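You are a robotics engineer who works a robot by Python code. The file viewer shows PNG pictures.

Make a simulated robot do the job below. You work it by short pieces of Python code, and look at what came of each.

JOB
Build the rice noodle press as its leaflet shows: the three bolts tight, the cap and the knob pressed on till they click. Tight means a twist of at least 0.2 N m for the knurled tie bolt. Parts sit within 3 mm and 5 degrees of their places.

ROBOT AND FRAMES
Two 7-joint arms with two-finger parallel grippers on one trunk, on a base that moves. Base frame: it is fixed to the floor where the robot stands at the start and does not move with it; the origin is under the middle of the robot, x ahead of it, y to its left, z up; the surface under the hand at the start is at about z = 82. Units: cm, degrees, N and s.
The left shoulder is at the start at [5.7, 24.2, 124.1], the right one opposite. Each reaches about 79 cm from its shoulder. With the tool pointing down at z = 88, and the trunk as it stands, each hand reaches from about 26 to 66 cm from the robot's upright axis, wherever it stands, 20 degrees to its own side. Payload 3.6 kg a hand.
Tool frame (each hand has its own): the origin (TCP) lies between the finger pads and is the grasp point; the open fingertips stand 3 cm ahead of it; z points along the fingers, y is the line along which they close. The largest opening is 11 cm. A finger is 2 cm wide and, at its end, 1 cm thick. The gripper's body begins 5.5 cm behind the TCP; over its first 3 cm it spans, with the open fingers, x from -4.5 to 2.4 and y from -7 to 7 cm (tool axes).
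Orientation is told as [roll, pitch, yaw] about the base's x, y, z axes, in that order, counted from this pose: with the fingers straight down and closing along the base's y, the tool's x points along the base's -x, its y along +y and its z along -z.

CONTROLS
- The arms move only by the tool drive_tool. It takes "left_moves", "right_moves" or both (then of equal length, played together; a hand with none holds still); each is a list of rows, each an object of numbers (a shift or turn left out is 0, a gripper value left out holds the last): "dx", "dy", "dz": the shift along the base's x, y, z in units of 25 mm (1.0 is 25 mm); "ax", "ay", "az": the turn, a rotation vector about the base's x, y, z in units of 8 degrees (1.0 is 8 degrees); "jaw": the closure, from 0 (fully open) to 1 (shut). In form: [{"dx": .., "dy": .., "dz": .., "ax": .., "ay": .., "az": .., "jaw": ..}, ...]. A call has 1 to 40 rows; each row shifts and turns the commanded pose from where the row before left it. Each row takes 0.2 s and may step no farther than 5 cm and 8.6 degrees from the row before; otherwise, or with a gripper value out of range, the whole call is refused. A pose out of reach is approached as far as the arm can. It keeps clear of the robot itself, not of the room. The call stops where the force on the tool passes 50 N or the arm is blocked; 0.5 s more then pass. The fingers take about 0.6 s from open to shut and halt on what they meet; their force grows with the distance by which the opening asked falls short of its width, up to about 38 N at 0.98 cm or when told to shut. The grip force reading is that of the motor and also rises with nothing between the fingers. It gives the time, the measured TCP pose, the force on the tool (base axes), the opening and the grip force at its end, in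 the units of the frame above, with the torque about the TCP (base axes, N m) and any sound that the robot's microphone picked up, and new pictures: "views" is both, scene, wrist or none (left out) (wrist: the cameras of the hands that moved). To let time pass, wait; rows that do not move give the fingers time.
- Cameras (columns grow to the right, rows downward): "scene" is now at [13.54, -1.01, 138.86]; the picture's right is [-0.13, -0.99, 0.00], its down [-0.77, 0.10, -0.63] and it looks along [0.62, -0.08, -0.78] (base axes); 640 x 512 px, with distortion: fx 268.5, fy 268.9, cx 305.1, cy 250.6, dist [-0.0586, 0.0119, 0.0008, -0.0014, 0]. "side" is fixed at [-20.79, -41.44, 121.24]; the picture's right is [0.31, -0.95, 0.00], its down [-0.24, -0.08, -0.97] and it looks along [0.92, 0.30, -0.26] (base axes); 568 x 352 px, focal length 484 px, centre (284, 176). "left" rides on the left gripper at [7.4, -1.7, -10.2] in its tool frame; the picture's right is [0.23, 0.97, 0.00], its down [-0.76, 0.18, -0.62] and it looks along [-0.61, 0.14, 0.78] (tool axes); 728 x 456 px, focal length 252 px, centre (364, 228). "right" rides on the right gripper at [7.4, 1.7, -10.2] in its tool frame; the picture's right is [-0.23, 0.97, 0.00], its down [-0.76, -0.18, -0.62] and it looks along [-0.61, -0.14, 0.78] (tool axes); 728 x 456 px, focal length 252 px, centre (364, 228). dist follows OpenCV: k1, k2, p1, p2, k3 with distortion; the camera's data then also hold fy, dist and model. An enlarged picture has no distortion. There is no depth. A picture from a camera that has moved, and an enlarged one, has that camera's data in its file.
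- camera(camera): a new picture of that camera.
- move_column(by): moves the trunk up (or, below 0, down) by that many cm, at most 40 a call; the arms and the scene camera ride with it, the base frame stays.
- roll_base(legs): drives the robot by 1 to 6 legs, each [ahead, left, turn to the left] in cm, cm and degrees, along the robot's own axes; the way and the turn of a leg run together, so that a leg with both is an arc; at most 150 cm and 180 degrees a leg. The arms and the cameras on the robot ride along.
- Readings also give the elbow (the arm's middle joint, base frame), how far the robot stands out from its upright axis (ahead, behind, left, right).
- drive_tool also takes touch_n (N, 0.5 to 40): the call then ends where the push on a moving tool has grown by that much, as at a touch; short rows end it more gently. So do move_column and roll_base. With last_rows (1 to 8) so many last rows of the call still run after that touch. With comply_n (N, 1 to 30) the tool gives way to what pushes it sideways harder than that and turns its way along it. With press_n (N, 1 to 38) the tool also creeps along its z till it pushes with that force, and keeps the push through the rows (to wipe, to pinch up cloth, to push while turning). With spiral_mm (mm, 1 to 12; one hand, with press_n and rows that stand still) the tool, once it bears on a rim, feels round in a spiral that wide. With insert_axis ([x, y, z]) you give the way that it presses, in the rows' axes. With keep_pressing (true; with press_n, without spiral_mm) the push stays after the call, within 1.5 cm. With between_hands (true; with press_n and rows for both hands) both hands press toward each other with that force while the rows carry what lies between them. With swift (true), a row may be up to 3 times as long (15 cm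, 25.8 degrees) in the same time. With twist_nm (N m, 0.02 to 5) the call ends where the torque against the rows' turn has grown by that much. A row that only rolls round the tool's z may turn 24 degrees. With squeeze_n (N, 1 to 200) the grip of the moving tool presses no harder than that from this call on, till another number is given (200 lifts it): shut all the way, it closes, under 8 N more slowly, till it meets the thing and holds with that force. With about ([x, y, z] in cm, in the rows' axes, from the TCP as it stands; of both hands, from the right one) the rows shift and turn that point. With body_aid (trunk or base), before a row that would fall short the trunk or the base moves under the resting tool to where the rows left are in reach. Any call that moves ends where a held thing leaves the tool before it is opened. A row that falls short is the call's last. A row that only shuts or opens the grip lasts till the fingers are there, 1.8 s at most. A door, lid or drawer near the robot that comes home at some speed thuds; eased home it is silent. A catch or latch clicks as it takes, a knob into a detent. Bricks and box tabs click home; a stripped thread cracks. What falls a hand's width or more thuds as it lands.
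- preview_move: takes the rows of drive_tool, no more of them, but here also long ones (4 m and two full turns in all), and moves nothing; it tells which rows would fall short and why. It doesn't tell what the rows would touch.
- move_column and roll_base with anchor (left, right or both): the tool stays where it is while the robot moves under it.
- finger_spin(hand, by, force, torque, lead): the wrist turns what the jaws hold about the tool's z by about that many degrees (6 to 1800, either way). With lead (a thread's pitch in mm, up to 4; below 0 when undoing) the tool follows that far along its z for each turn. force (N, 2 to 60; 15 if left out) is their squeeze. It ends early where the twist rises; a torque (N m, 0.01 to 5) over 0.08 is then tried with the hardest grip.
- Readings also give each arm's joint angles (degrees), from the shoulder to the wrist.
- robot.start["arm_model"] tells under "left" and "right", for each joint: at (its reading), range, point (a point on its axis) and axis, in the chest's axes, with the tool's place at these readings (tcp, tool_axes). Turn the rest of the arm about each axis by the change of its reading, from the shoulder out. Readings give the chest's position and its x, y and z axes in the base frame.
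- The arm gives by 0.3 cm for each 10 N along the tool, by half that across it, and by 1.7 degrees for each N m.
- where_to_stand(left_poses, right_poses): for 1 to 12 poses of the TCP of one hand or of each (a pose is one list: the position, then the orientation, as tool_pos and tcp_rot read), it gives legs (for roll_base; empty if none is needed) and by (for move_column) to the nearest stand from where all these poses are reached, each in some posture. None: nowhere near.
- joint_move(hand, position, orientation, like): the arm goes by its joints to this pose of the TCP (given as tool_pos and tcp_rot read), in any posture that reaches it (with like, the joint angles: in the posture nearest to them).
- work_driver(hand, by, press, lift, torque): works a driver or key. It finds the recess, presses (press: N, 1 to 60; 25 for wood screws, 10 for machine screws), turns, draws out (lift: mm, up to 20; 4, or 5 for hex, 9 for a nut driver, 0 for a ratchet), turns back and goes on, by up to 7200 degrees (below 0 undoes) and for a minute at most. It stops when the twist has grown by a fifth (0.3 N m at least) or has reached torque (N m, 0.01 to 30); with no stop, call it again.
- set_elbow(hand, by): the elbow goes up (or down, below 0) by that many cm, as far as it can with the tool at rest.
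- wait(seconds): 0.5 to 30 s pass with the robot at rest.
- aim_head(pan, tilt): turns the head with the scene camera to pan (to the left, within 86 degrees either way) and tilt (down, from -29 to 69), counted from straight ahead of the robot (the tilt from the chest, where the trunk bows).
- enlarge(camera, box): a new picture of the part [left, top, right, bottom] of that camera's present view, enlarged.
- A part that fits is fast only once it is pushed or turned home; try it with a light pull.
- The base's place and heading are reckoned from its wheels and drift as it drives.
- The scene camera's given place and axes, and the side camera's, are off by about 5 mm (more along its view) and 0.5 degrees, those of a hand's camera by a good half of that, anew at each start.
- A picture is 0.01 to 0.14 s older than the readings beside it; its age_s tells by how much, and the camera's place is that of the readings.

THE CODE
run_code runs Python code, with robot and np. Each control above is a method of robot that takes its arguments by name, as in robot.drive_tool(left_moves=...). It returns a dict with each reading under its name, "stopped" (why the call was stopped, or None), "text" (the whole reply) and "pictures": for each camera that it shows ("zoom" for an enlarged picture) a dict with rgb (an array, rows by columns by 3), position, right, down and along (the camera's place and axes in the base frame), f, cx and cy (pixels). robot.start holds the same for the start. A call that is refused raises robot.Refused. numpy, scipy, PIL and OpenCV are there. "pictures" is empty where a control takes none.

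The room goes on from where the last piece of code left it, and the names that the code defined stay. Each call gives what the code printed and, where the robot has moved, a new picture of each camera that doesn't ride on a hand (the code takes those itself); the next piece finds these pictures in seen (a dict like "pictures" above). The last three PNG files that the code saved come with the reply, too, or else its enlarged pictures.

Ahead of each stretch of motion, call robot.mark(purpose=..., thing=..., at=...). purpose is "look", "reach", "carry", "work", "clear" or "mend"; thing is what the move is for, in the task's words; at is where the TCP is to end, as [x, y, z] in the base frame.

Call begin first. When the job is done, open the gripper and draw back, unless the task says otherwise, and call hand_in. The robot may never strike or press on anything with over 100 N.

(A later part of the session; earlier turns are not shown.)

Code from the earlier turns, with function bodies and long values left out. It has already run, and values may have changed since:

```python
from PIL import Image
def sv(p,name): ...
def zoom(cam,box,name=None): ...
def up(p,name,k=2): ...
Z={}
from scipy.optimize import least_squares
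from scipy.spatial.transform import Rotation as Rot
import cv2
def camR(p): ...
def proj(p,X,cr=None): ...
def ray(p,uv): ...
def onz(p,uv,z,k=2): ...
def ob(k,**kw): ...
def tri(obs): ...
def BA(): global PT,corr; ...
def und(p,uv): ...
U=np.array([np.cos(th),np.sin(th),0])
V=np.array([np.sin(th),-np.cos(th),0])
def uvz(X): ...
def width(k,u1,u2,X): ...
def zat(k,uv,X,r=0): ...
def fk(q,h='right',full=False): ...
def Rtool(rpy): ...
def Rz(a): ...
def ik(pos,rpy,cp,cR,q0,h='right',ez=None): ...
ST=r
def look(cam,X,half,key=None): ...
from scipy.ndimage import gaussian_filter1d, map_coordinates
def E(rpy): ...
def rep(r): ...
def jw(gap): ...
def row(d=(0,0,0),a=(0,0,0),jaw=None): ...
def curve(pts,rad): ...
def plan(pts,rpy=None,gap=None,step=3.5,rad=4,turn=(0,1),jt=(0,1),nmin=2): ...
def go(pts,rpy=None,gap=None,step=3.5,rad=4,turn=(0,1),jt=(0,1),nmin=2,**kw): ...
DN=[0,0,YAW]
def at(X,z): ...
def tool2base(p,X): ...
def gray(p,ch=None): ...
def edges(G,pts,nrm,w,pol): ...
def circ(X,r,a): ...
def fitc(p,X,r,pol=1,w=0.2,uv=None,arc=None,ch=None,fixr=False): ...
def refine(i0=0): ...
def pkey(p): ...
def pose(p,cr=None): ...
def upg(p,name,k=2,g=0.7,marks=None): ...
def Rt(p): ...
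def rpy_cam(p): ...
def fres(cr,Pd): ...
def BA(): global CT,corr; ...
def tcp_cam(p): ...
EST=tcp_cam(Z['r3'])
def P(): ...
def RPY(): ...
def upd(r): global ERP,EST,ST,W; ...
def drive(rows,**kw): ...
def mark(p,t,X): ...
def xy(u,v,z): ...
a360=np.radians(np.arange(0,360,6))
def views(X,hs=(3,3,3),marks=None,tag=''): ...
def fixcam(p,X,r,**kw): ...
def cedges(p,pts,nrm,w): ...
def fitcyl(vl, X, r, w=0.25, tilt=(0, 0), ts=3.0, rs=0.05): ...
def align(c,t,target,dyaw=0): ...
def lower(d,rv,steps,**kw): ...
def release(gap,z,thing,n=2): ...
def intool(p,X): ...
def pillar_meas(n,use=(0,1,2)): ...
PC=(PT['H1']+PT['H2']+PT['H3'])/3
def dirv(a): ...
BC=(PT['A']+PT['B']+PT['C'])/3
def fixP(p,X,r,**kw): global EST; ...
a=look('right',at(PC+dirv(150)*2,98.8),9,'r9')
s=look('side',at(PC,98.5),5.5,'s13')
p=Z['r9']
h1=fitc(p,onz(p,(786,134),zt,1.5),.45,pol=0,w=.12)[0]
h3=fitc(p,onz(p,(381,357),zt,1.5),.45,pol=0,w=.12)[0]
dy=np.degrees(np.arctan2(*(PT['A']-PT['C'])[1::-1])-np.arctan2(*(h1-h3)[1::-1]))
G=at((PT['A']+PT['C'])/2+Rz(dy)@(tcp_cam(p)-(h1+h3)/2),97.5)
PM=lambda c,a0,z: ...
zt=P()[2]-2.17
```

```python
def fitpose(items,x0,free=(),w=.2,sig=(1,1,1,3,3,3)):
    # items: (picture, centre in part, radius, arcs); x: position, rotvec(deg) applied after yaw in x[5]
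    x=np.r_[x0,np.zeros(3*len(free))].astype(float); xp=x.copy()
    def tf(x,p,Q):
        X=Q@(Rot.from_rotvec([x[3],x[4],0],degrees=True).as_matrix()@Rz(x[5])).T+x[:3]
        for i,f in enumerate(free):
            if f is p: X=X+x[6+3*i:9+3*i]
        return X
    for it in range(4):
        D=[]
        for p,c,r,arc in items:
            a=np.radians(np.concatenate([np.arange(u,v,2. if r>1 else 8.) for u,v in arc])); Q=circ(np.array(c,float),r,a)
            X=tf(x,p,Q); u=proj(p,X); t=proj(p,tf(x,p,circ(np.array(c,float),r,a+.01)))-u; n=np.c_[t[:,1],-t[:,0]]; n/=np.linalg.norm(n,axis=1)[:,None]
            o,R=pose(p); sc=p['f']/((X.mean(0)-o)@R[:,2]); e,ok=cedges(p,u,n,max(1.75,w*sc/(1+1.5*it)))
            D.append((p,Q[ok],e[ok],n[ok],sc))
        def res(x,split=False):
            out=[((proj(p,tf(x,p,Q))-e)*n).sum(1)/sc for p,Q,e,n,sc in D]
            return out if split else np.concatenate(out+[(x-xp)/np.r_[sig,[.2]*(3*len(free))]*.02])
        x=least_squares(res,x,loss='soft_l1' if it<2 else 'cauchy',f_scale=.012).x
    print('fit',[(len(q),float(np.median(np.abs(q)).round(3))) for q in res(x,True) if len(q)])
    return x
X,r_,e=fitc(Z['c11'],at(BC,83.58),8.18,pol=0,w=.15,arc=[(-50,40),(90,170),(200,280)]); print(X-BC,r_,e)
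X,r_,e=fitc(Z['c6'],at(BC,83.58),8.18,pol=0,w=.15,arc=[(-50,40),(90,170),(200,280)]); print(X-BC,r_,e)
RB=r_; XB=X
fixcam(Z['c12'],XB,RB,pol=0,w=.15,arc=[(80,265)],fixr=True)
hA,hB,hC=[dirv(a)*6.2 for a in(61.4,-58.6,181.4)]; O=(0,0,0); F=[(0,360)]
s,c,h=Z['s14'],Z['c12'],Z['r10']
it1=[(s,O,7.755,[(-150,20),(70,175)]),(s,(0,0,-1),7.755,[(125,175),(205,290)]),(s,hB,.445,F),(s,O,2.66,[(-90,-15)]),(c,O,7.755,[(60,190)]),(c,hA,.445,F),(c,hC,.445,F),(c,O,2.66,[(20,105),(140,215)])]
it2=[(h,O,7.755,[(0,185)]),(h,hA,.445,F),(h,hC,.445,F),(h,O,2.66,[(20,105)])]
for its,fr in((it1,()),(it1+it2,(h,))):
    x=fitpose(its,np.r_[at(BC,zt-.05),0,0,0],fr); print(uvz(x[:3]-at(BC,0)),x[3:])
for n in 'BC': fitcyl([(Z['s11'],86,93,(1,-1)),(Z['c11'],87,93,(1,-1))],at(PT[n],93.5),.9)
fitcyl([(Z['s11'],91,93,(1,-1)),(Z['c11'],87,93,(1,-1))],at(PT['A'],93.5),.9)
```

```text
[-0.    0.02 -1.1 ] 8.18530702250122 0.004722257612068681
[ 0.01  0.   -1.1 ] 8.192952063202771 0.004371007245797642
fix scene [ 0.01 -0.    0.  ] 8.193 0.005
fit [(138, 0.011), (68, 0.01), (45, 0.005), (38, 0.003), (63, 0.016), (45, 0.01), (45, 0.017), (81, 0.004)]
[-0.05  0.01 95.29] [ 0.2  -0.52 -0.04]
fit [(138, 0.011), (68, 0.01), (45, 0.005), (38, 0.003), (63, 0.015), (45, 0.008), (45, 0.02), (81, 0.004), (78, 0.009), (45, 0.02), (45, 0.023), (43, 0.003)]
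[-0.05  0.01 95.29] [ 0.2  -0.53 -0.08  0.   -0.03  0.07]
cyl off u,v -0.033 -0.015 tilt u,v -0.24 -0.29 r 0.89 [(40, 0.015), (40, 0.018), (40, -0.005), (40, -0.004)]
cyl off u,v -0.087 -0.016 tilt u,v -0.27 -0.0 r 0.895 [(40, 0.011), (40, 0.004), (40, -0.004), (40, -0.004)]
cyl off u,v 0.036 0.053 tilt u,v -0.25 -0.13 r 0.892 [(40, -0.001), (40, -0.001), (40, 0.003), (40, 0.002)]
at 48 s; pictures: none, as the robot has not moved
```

```python
rv=-x[3:6]; d=Rot.from_rotvec(rv,degrees=True).apply(P()-x[:3])-(P()-x[:3])+U*.02-V*.01
lower(d,rv,[.25,.2,.12,.1,.08,.08,.08,.08],touch_n=3)
def plate_meas(z):
    h=look('right',at(BC+dirv(150)*3,z),11,'r10'); s=look('side',at(BC,z-1.5),5.6,'s14'); c=look('scene',at(BC,z-4),11,'c12')
    fixcam(c,XB,RB,pol=0,w=.15,arc=[(80,265)],fixr=True)
    its=[(s,O,7.755,[(-150,20),(70,175)]),(s,(0,0,-1),7.755,[(125,175),(205,290)]),(s,hB,.445,F),(s,O,2.66,[(-90,-15)]),(c,O,7.755,[(60,190)]),(c,hA,.445,F),(c,hC,.445,F),(c,O,2.66,[(20,105),(140,215)]),(h,O,7.755,[(0,185)]),(h,hA,.445,F),(h,hC,.445,F),(h,O,2.66,[(20,105)])]
    x=fitpose(its,np.r_[at(BC,z),0,0,0],(h,)); print(uvz(x[:3]-at(BC,0)),x[3:]); return x
x=plate_meas(94.58); upg(Z['s14'],'a.png',1.5)
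```

```text
t 50.0 pos [52.73 -1.32 96.79] rot [  0.04   0.04 -76.54] F [-1.1, -0.2, -4.1] T [-0.05, 0.15, -0.01] gap 5.22 g 37.9 q [ 101   71 -114  132 -128   89  -34] stop stopped in row 8 (right hand): the force on the tool changed by as much as was asked; the commanded pose now lies on the row's line, as far along as the tool got ["stopped in row 8 (right hand): the force on the tool changed by as much as was asked; the commanded pose now lies on the row's line, as far along as the tool got"]
fix scene [ 0.02 -0.    0.  ] 8.193 0.006
fit [(138, 0.011), (68, 0.01), (45, 0.006), (38, 0.003), (62, 0.013), (45, 0.011), (45, 0.021), (81, 0.006), (78, 0.009), (45, 0.021), (45, 0.021), (43, 0.003)]
[-0.01  0.01 94.56] [ 0.11 -0.15 -0.05 -0.01  0.13 -0.03]
at 50 s; pictures: scene, side, a.png
```

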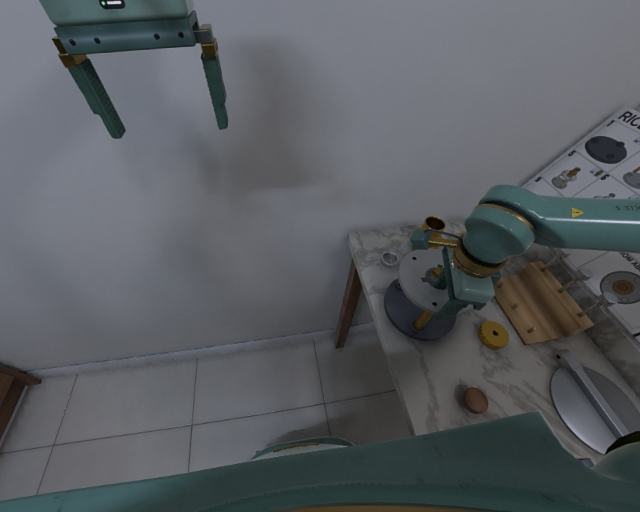

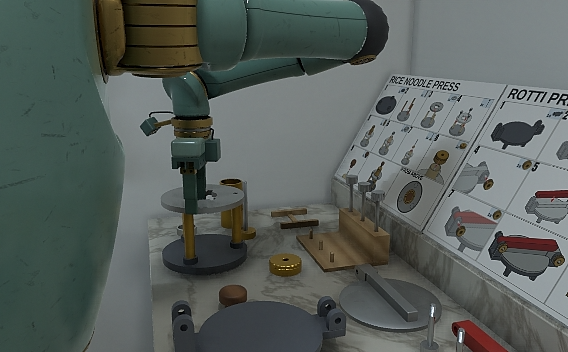

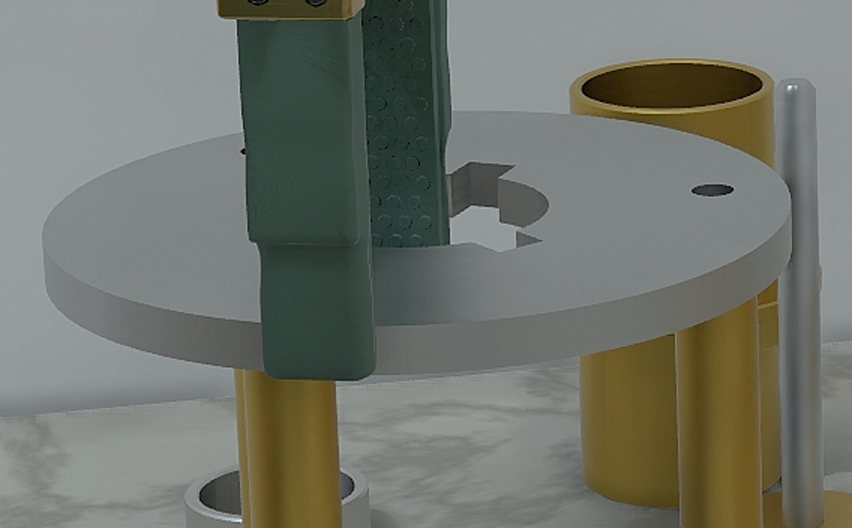

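```python
mark('clear','plate',at(P(),100))
drive([row(jaw=jw(5.6)),row(jaw=jw(6.8))]+plan([at(P(),100)],step=2))
G=at(PT['B3'],97.4); mark('reach','first bolt',G)
go([at(P(),103)+V*2,at(G,103),at(G,99.3)],DN,gap=4.2,rad=3,turn=(.05,.8),jt=(.15,.7))
def head_meas(X,key='rh'):
    p=look('right',X,3,key); Y,r_,e=fitc(p,X,1.2,pol=0,w=.3); print('head',Y-X,r_,e,intool(p,Y)); upg(p,'a.png',1.5,marks=[circ(Y,r_,a360)]); return p,Y
p,Y=head_meas(PT['B3'])
s=look('side',at(BC,93),5.6,'s15'); c=look('scene',at(BC,90.5),10.5,'c13')
fixcam(c,XB,RB,pol=0,w=.15,arc=[(80,265)],fixr=True)
its=[(s,O,7.755,F),(s,(0,0,-1),7.755,[(125,290)])]+[(k,hh,.445,F) for k in(s,c) for hh in(hA,hB,hC)]+[(c,O,7.755,F)]
XP=fitpose(its,np.r_[at(BC,94.56),0,0,0]); print(uvz(XP[:3]-at(BC,0)),XP[3:])
upg(c,'b.png',1.5)
```

```text
t 51.5 pos [ 52.68  -1.46 100.04] rot [ -0.09  -0.08 -76.59] F [0.5, -0.4, 0.1] T [0.0, -0.02, -0.04] gap 6.79 g 0.1 q [ 105   72 -112  134 -125   94  -37] stop None []
t 54.7 pos [ 66.58 -31.71  99.29] rot [ -0.14  -0.08 -56.31] F [0.8, 0.1, 0.7] T [0.02, -0.04, 0.0] gap 4.27 g 0.0 q [ 108  104 -109   94 -124  100 -131] stop None []
head [ 0.06 -0.03  0.  ] 1.2243031364831523 0.015521869545465083 [-0.19 -0.12  3.52]
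fix scene [ 0.01 -0.    0.  ] 8.193 0.005
fit [(180, 0.008), (83, 0.007), (45, 0.007), (45, 0.007), (45, 0.017), (45, 0.009), (45, 0.003), (45, 0.021), (180, 0.024)]
[ 0.02  0.   94.55] [-0.02 -0.13 -0.19]
at 55 s; pictures: scene, side, a.png, b.png
```

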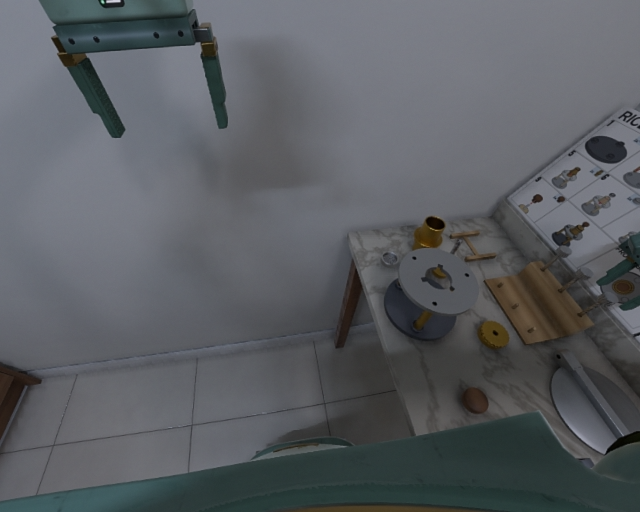

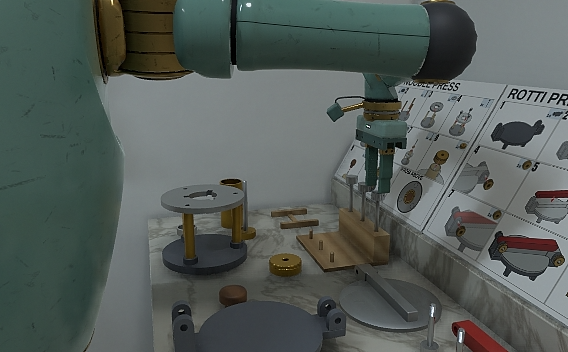

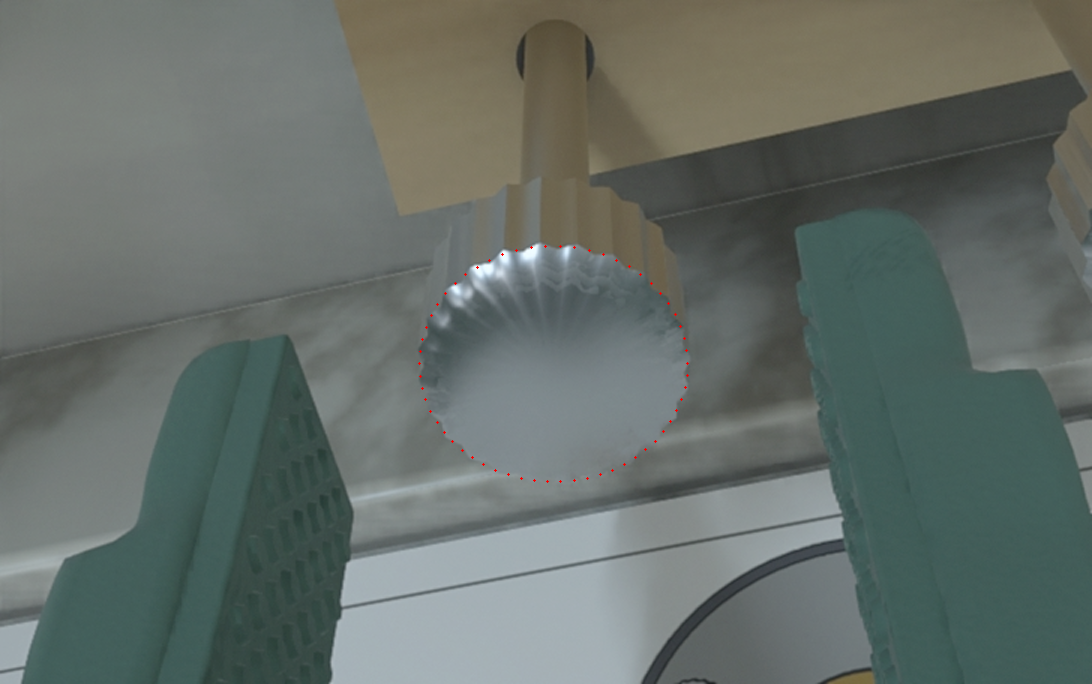

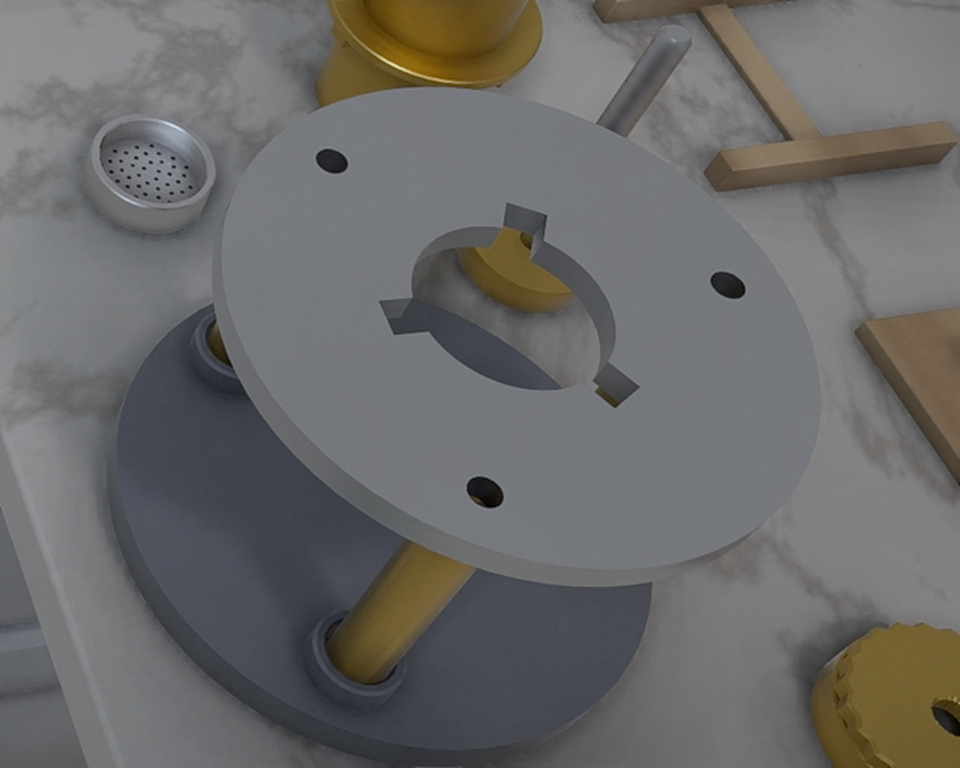

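```python
def rect(p,T,R,g,xr=(-1.6,1.6),zr=(0.3,3.6),res=.01):
    xs=np.arange(xr[0],xr[1],res); zs=np.arange(zr[0],zr[1],res); X,Zz=np.meshgrid(xs,zs)
    uv=proj(p,T+np.stack([X,0*X-g/2-.6,Zz],-1)@R.T)-.5
    return cv2.remap(p['rgb'],uv[...,0].astype('f4'),uv[...,1].astype('f4'),cv2.INTER_CUBIC).astype(float),xs,zs
def fedges(p,T,R,g):
    A,xs,zs=rect(p,T,R,g); m=(A[...,1]-A[...,0])
    def cross(v,c,lo,hi,sg):
        d=gaussian_filter1d(v,2,order=1)*sg; k=np.where((c>lo)&(c<hi))[0]; return c[k[d[k].argmax()]]
    v=np.median(m[(zs>1.5)&(zs<2.6)],0); w=np.median(m[:,np.abs(xs)<.7],1)
    return np.array([cross(v,xs,-1.45,-.6,1),cross(v,xs,.6,1.45,-1),cross(w,zs,2.6,3.5,-1)])
FE0=fedges(Z['s7'],tcp_cam(Z['r3']),Rt(Z['r3']),4.61); print(FE0)
def side_tcp():
    s=look('side',P()-[0,0,2],2.6,'sf'); e=fedges(s,P(),Rt(W),ST['right_finger_gap'])-FE0; print('finger edges',e)
    return P()+Rt(W)@[(e[0]+e[1])/2,0,e[2]]
T=side_tcp(); s=look('side',at(PT['B3'],92),4.5); c,t=fitcyl([(s,88.5,93.5,(1,-1)),(Z['c7'],89,93,(1,-1))],PT['B3'],.37)
print(T,c,(c-T)@Rt(W))
```

```text
[-1.13  1.22  3.1 ]
finger edges [0.04 0.14 0.05]
cyl off u,v 0.052 0.043 tilt u,v -0.22 -0.19 r 0.383 [(40, -0.003), (40, -0.002), (40, 0.004), (40, 0.003)]
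[ 66.53 -31.63  99.24] [ 66.58 -31.84  95.68] [-0.19 -0.07  3.56]
at 55 s; pictures: 153_zoom.png, 154_zoom.png
```

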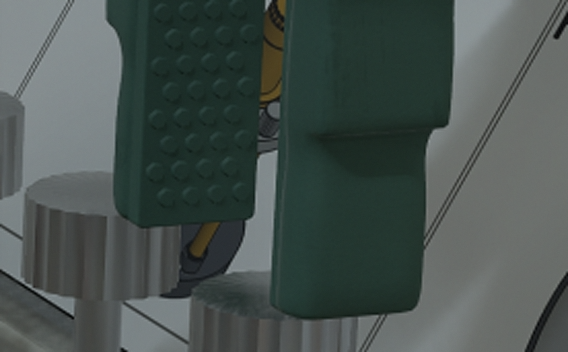

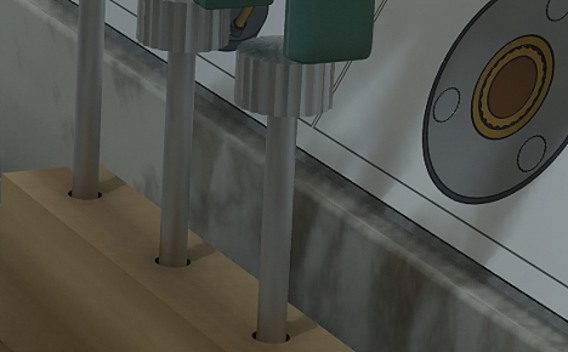

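```python
G=P()+Rt(W)@[-.2,-.12,3.55]+[0,0,1.72]
drive(plan([G],DN,gap=3.2,step=1.2)+[row(),row(jaw=1)])
p,Y=head_meas(PT['B3'],'rh1'); ZG=P()[2]
mark('carry','first bolt',at(PT['A'],98.5))
go([at(P(),112.5),at(PT['A'],112.5),at(PT['A'],110.8)],DN,rad=[6,2])
vs=views(at(PT['A'],97),(2.6,4.5,4),None,'A')
```

```text
t 56.0 pos [ 66.5  -31.89  97.43] rot [ -0.07  -0.13 -55.85] F [-0.6, -0.2, -0.2] T [0.01, -0.01, 0.02] gap 2.39 g 37.8 q [ 107  103 -112   93 -122   95 -130] stop None []
head [ 0.   -0.14  0.  ] 1.2714787147386974 0.03163814294577183 [-0.04 -0.03  1.7 ]
t 59.9 pos [ 60.65   5.41 110.73] rot [  0.32   0.22 -56.52] F [-0.4, 0.0, -1.1] T [0.0, -0.02, 0.0] gap 2.39 g 37.9 q [ 101   59  -85  111 -125  120  -79] stop None []
at 60 s; pictures: scene, side, a.png, b.png, c.png
```

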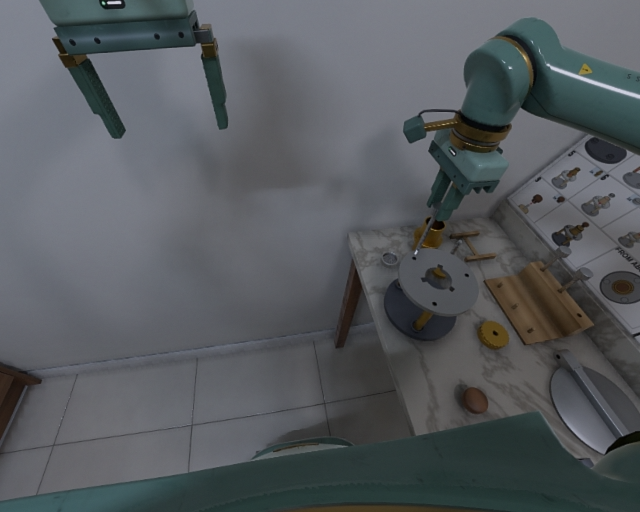

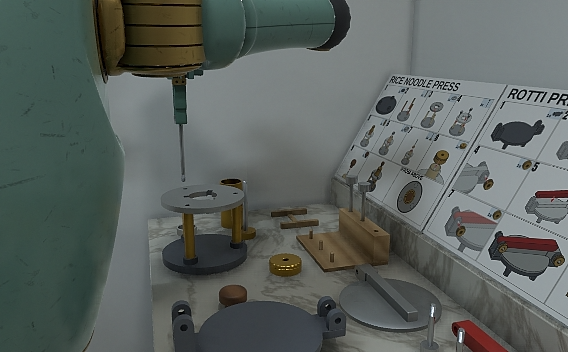

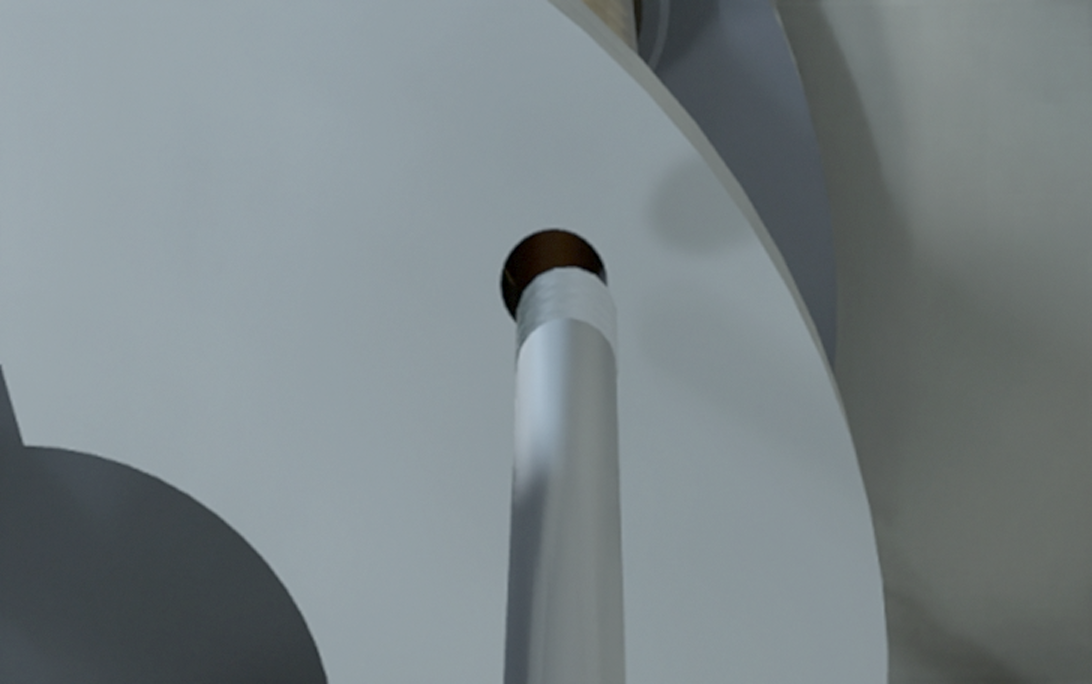

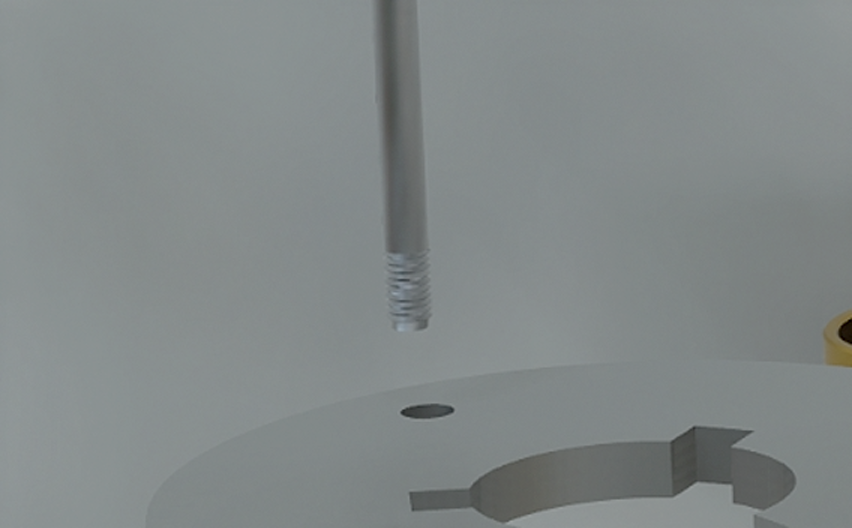

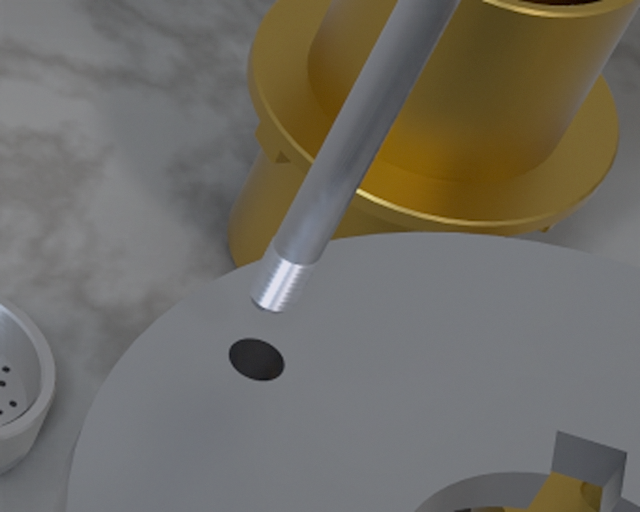

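```python
HP={n:XP[:3]+Rz(XP[5])@hh for n,hh in zip('ABC',(hA,hB,hC))}
def bolt_meas(n,ztip):
    X=HP[n]
    h=look('right',at(X,ztip+2),2.6,'bh'); s=look('side',at(X,ztip+4),6.5,'bs'); c=look('scene',at(X,ztip+2.5),5,'bc')
    fixcam(h,X,.445,arc=[(45,195)],fixr=True,w=.25); fixcam(c,X,.445,w=.25)
    Y,r_,e=fitc(s,X,.445,w=.1); print('side hole',uvz(Y-X),r_,e)
    c0,t=fitcyl([(s,ztip+2,ztip+10,(1,-1)),(c,ztip+2,ztip+7,(1,-1))],at(X,ztip),.38,w=.36)
    c1,t1=fitcyl([(s,ztip+2,ztip+10,(1,-1)),(h,ztip+1.6,ztip+7,(1,-1))],c0,.38,w=.15,tilt=t)
    c2,t2=fitcyl([(s,ztip+2,ztip+10,(1,-1)),(h,ztip+1.6,ztip+7,(1,-1)),(c,ztip+2,ztip+7,(1,-1))],c0,.38,w=.15,tilt=t)
    print('tip off',uvz(c1-X),uvz(c2-X))
    mk=[circ(c2+np.r_[np.radians(t2),1]*k,.38,a360[::3]) for k in(0,2,4,6,8)]+[circ(X,.445,a360[::2])]
    ims=[upg(p,'a.png',1,marks=mk) for p in(h,s,c)]
    Image.fromarray(np.hstack([np.pad(i[:,i.shape[1]//2-170:i.shape[1]//2+170],((0,512-i.shape[0]),(0,0),(0,0))) for i in ims])).save('a.png')
    return c2,t2
c,t=bolt_meas('A',96.05); print(zat('siA',(410/.75,328/.75),c))
```

```text
fix right [ 0.01 -0.07  0.  ] 0.445 0.001
fix scene [0.02 0.01 0.  ] 0.453 0.001
side hole [-0.02 -0.01  0.  ] 0.44288200095605074 0.004600271525401017
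cyl off u,v 0.148 -0.213 tilt u,v -0.76 0.25 r 0.372 [(40, -0.055), (40, -0.013), (40, 0.012), (40, 0.014)]
cyl off u,v 0.003 0.003 tilt u,v -0.68 0.21 r 0.37 [(40, -0.05), (40, -0.01), (40, 0.009), (40, 0.01)]
cyl off u,v 0.002 0.01 tilt u,v -0.69 0.16 r 0.376 [(40, -0.049), (40, -0.017), (40, 0.004), (40, 0.002), (40, 0.006), (40, 0.01)]
tip off [ 0.15 -0.21  1.5 ] [ 0.15 -0.2   1.5 ]
96.00945570926218
at 60 s; pictures: a.png
```

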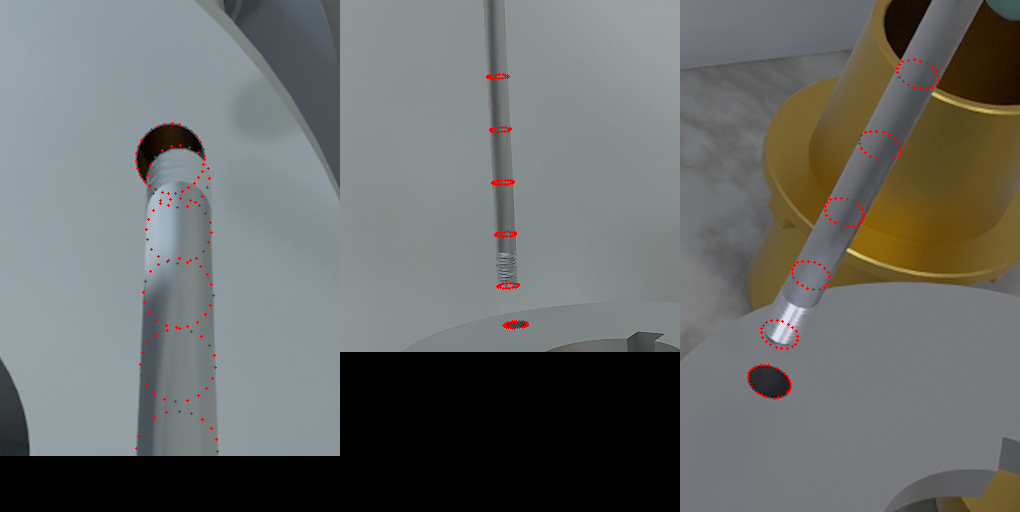

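```python
d,rv=align(c,t,HP['A']); lower(d,rv,[.6,.5])
c,t=bolt_meas('A',94.9)
```

```text
t 60.6 pos [ 60.79   5.22 109.73] rot [ -0.61   0.16 -56.51] F [-0.1, 0.6, -1.5] T [-0.01, -0.01, -0.02] gap 2.39 g 38.4 q [ 100   59  -86  110 -125  119  -79] stop None []
fix right [0.03 0.03 0.  ] 0.445 0.001
fix scene [-0.01  0.01  0.  ] 0.453 0.002
side hole [-0.01 -0.    0.  ] 0.440334972996539 0.0068029586935099695
cyl off u,v -0.013 0.102 tilt u,v -0.1 -0.15 r 0.37 [(40, -0.038), (40, -0.013), (40, 0.013), (40, 0.015)]
cyl off u,v -0.044 -0.011 tilt u,v 0.28 -0.08 r 0.37 [(40, -0.036), (40, -0.01), (40, 0.01), (40, 0.011)]
cyl off u,v -0.039 -0.022 tilt u,v 0.22 -0.02 r 0.376 [(40, -0.035), (40, -0.012), (40, 0.003), (40, 0.003), (40, 0.007), (40, 0.007)]
tip off [-0.06  0.09  0.35] [-0.05  0.08  0.35]
at 61 s; pictures: scene, side, a.png
```

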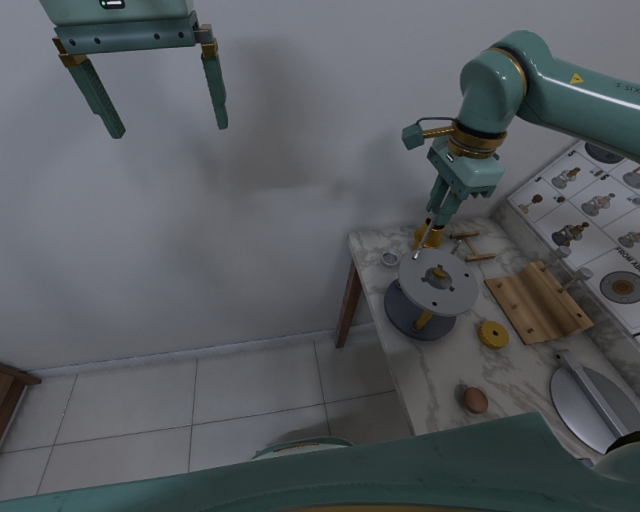

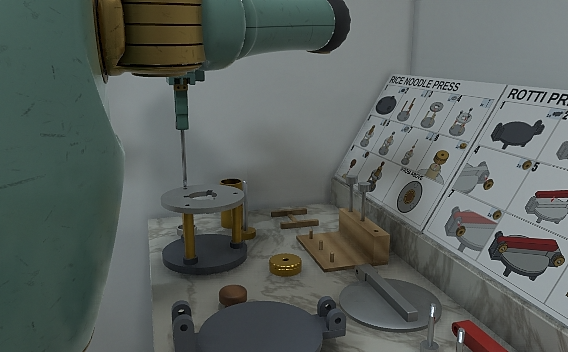

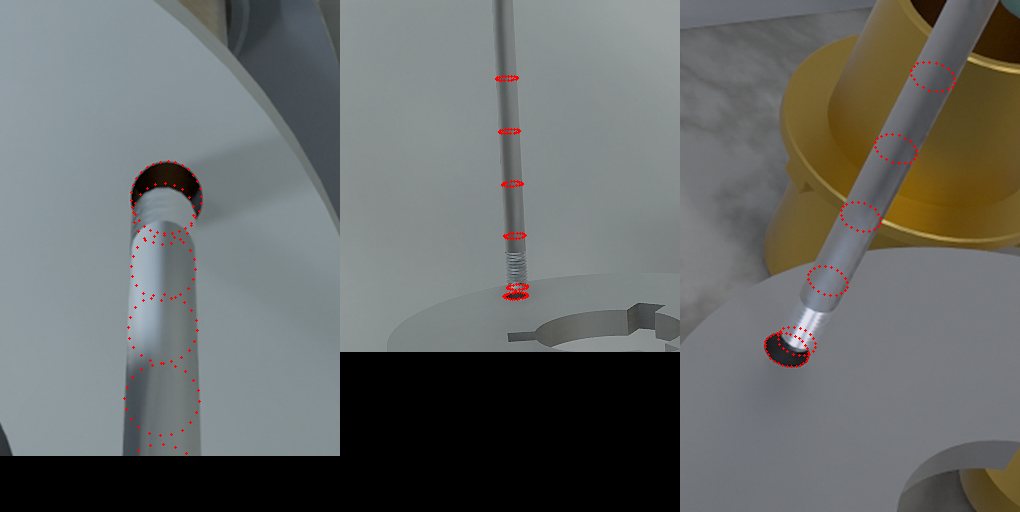

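```python
lower(U*.04-V*.06,np.zeros(3),[.1,.2,.25,.3,.35,.4,.5,.5,.5,.5,.5],touch_n=2.5)
def plate_chk():
    s=look('side',at(BC,93),5.6,'s15'); c=look('scene',at(BC,90.5),10.5,'c13')
    fixcam(c,XB,RB,pol=0,w=.15,arc=[(80,265)],fixr=True)
    its=[(s,O,7.755,F),(s,(0,0,-1),7.755,[(125,290)])]+[(k,hh,.445,F) for k in(s,c) for hh in FREE]+[(c,O,7.755,[(60,300)]),(c,O,2.66,[(20,105),(140,225),(260,345)])]
    x=fitpose(its,np.r_[at(BC,94.55),0,0,0]); print('plate',uvz(x[:3]-at(BC,0)),x[3:]); return x
FREE=[hB,hC]; x=plate_chk()
s=look('side',at(HP['A'],98),6.5); c=look('scene',at(HP['A'],98),5); fixcam(c,x[:3],7.755,pol=0,arc=[(20,110)],fixr=True,w=.1)
cc,t=fitcyl([(s,95.5,101.5,(1,-1)),(c,95.5,100.5,(1,-1))],HP['A'],.38,w=.2)
upg(s,'a.png',1)
```

```text
t 63.3 pos [ 60.89   5.21 105.65] rot [ -0.54   0.08 -56.51] F [0.2, -0.1, -1.1] T [0.0, -0.02, -0.02] gap 2.39 g 37.3 q [  94   59  -86  111 -127  113  -76] stop None []
fix scene [ 0.01 -0.    0.  ] 8.193 0.005
fit [(162, 0.009), (83, 0.009), (45, 0.009), (45, 0.015), (45, 0.003), (45, 0.016), (114, 0.024), (129, 0.008)]
plate [ 0.01  0.01 94.55] [ 0.04 -0.11 -0.24]
fix scene [-0.04 -0.03  0.  ] 7.755 0.004
cyl off u,v -0.103 0.096 tilt u,v -0.09 -0.16 r 0.371 [(40, -0.022), (40, -0.012), (40, 0.011), (40, 0.01)]
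at 63 s; pictures: scene, side, a.png
```

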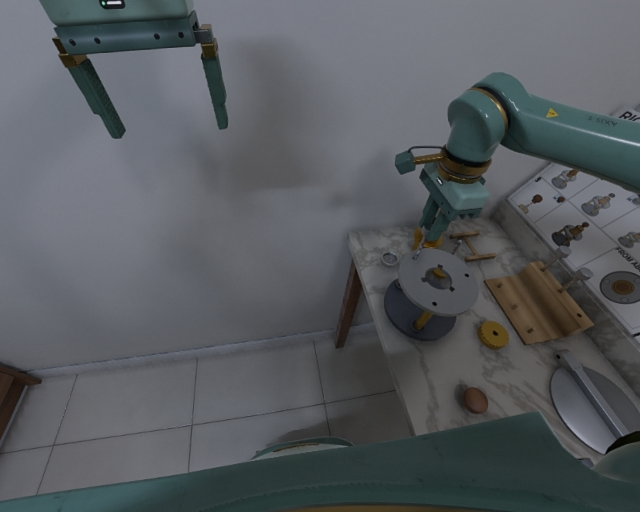

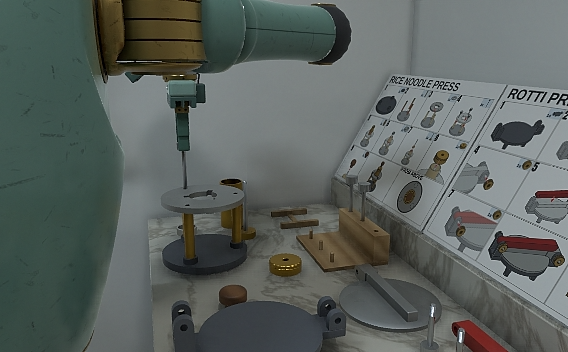

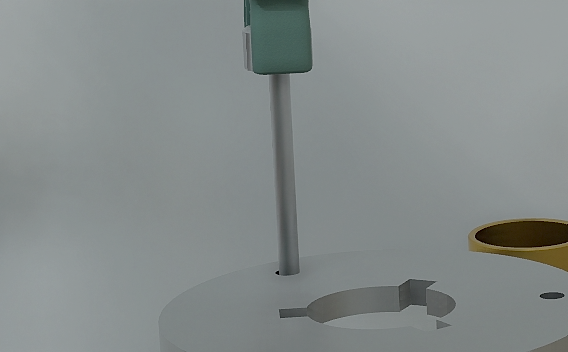

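```python
lower(U*.03-V*.06,np.zeros(3),[.5]*12+[.4,.3,.25,.2,.15,.12,.12,.12,.12],touch_n=3)
x=plate_chk()
s=look('side',at(HP['A'],95.7),2.5); upg(s,'a.png',1.5)
p=look('right',P()-[0,0,1.7],3); Y,r_,e=fitc(p,tcp_cam(p)-[0,0,1.7],1.22,pol=0,w=.15,fixr=True); print(intool(p,Y),e); upg(p,'b.png',1)
```

```text
t 67.7 pos [60.82  5.34 98.2 ] rot [ -0.62   0.13 -56.52] F [-3.6, -0.9, 0.0] T [-0.02, -0.03, 0.01] gap 2.39 g 38.2 q [  84   58  -88  110 -130  102  -71] stop stopped in row 19 (right hand): the force on the tool changed by as much as was asked; the commanded pose now lies on the row's line, as far along as the tool got ["stopped in row 19 (right hand): the force on the tool changed by as much as was asked; the commanded pose now lies on the row's line, as far along as the tool got"]
fix scene [ 0.   -0.02  0.  ] 8.193 0.006
fit [(179, 0.008), (83, 0.008), (45, 0.009), (45, 0.014), (45, 0.002), (45, 0.017), (116, 0.024), (129, 0.008)]
plate [ 0.03  0.01 94.56] [ 0.02 -0.1  -0.16]
[ 0.02 -0.    1.7 ] 0.015296368110337744
at 68 s; pictures: scene, side, a.png, b.png
```

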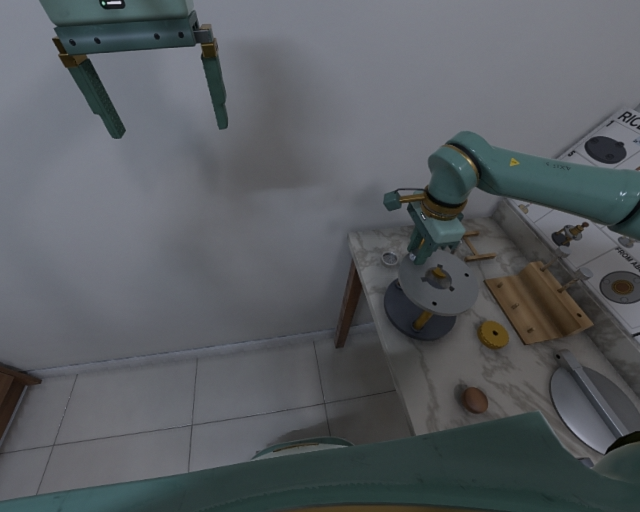

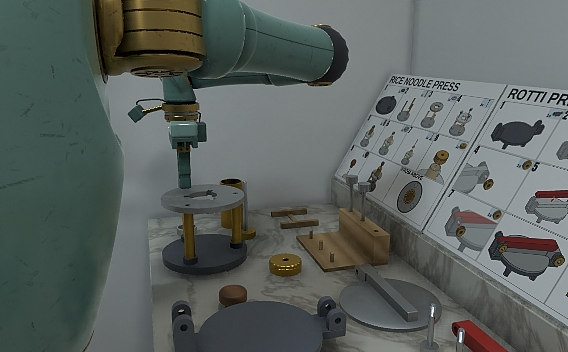

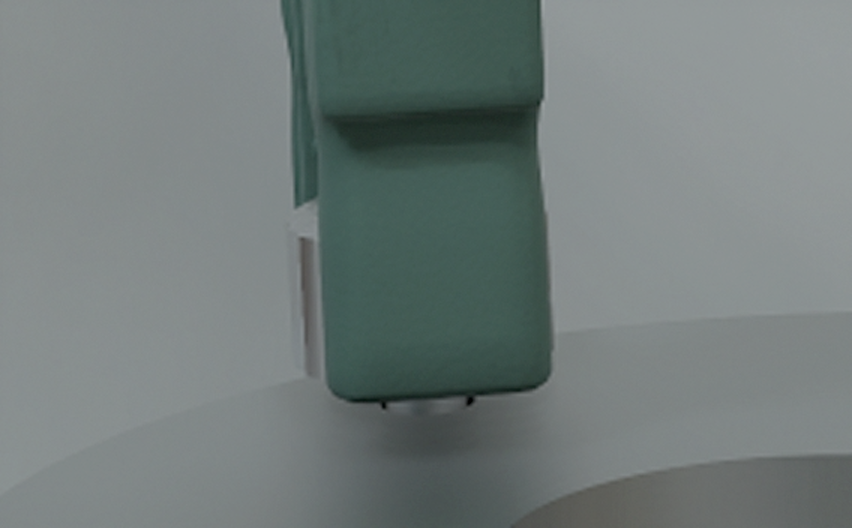

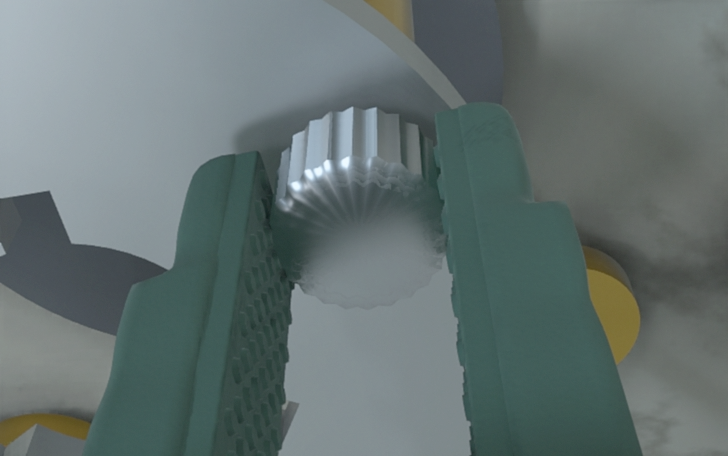

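```python
release(4.2,100.8,'first bolt')
G=at(PT['B2'],97.4); mark('reach','second bolt',G)
go([at(P(),103)+V*2,at(G,103),at(G,99.3)],DN,rad=3)
p,Y=head_meas(PT['B2']); T=side_tcp(); print(T,P(),tcp_cam(p))
x=plate_chk()
s=look('side',at(HP['A'],95.7),2.5,'sA'); upg(s,'b.png',1.5,marks=[circ(at(PT['A'],z),1.22,a360) for z in(95.05,96.5)])
```

```text
t 68.8 pos [ 60.89   5.27 100.76] rot [ -0.57   0.16 -56.39] F [0.5, 0.5, 0.2] T [-0.05, 0.05, 0.0] gap 4.16 g 0.0 q [  88   59  -88  110 -129  106  -73] stop None []
t 72.1 pos [ 71.33 -28.46  99.34] rot [ -0.14  -0.07 -55.99] F [-0.1, 0.6, 0.8] T [-0.01, 0.01, 0.01] gap 4.16 g 0.0 q [  84   92  -89   84 -117   95 -128] stop None []
head [ 0.01 -0.02  0.  ] 1.2183919190553367 0.01707616688384228 [-0.15  0.09  3.61]
finger edges [-0.04  0.03  0.  ]
[ 71.33 -28.46  99.34] [ 71.33 -28.46  99.34] [ 71.36 -28.44  99.28]
fix scene [ 0.   -0.01  0.  ] 8.193 0.005
fit [(175, 0.008), (83, 0.007), (45, 0.01), (45, 0.016), (45, 0.002), (45, 0.016), (120, 0.025), (129, 0.009)]
plate [ 0.03  0.01 94.56] [ 0.01 -0.11 -0.15]
at 72 s; pictures: scene, side, a.png, b.png
```

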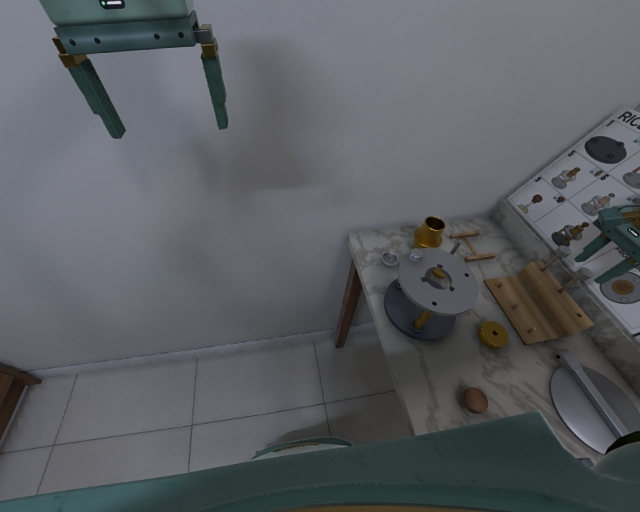

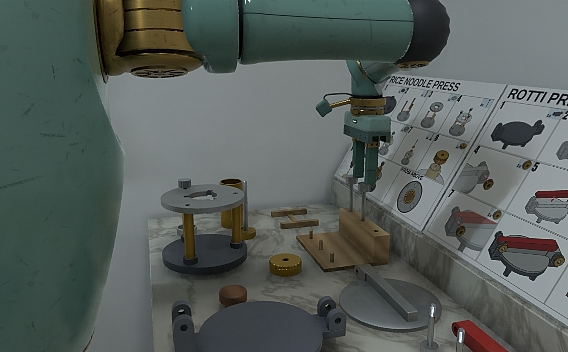

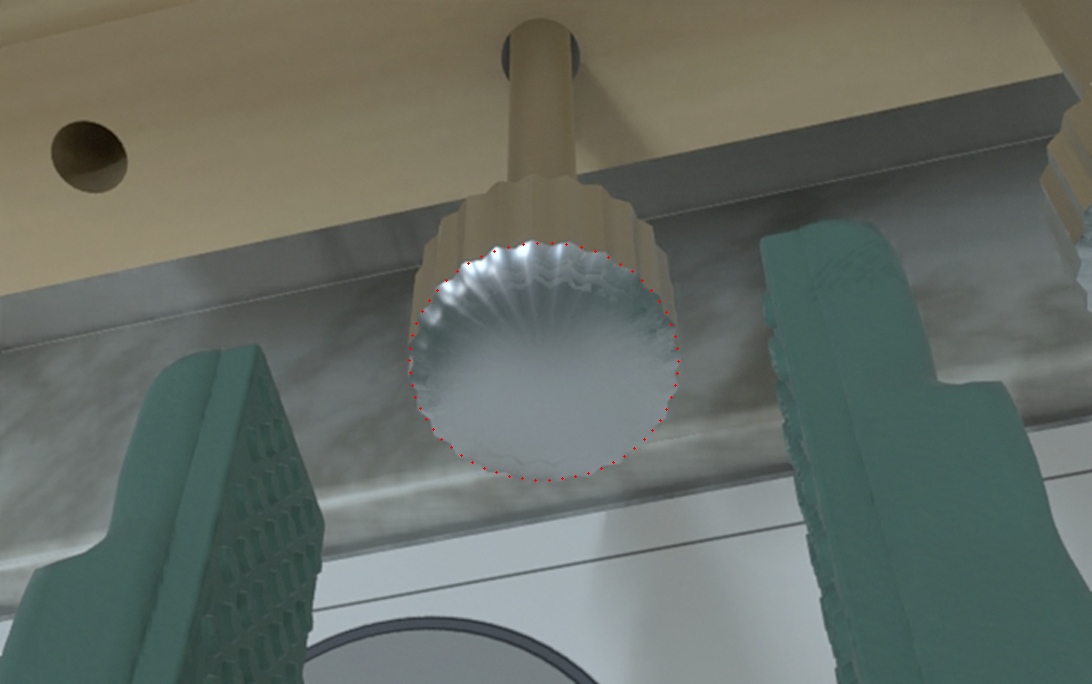

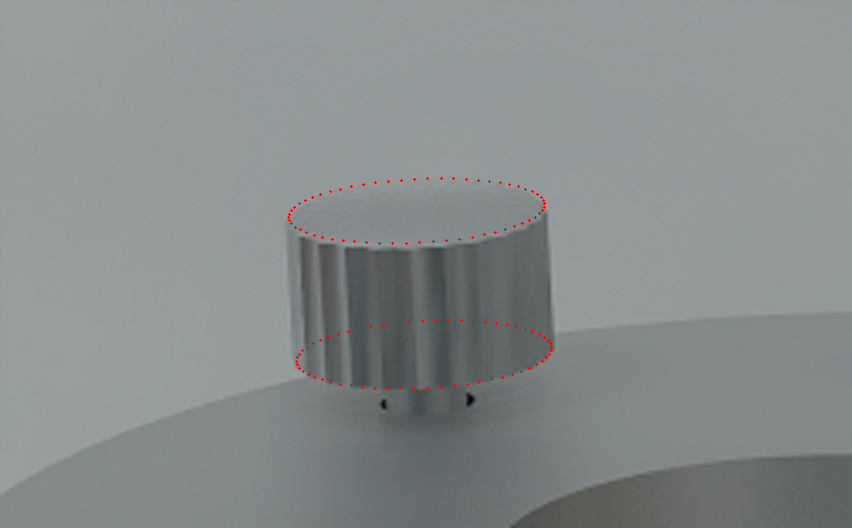

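```python
HP={n:x[:3]+Rz(x[5])@hh for n,hh in zip('ABC',(hA,hB,hC))}
G=P()+Rt(W)@[-.17,.09,3.64]+[0,0,1.72]
drive(plan([G],DN,gap=3.2,step=1.2)+[row(),row(jaw=1)])
mark('carry','second bolt',at(PT['C'],98.2))
go([at(P(),112.5),at(HP['C'],112.5),at(HP['C'],110.4)],DN,rad=[6,2])
c,t=bolt_meas('C',P()[2]-14.73)
```

```text
t 73.4 pos [ 71.56 -28.54  97.44] rot [  0.39   0.05 -56.5 ] F [0.4, -0.7, -0.4] T [-0.04, 0.03, 0.04] gap 2.37 g 38.1 q [  82   92  -90   83 -114   90 -126] stop None []
t 77.1 pos [ 51.6   -0.25 110.53] rot [ -0.1   -0.18 -56.21] F [-0.8, 0.1, -1.1] T [0.04, 0.01, 0.02] gap 2.37 g 38.0 q [  95   70  -76  135 -124  123  -69] stop None []
fix right [-0.03 -0.04  0.  ] 0.445 0.002
fix scene [-0.01 -0.02  0.  ] 0.453 0.001
side hole [ 0.   -0.03  0.  ] 0.4456383603258992 0.0069929854945381675
cyl off u,v -0.153 0.006 tilt u,v 0.24 -0.22 r 0.377 [(40, -0.003), (40, -0.003), (40, 0.003), (40, 0.003)]
cyl off u,v 0.036 0.005 tilt u,v 0.32 -0.23 r 0.375 [(40, -0.002), (40, -0.001), (40, -0.0), (40, 0.004)]
cyl off u,v 0.022 0.037 tilt u,v 0.34 -0.44 r 0.378 [(40, 0.004), (40, -0.012), (40, 0.007), (40, -0.007), (40, -0.011), (40, 0.016)]
tip off [-0.12  0.01  1.25] [-0.13  0.04  1.25]
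at 77 s; pictures: scene, side, a.png
```

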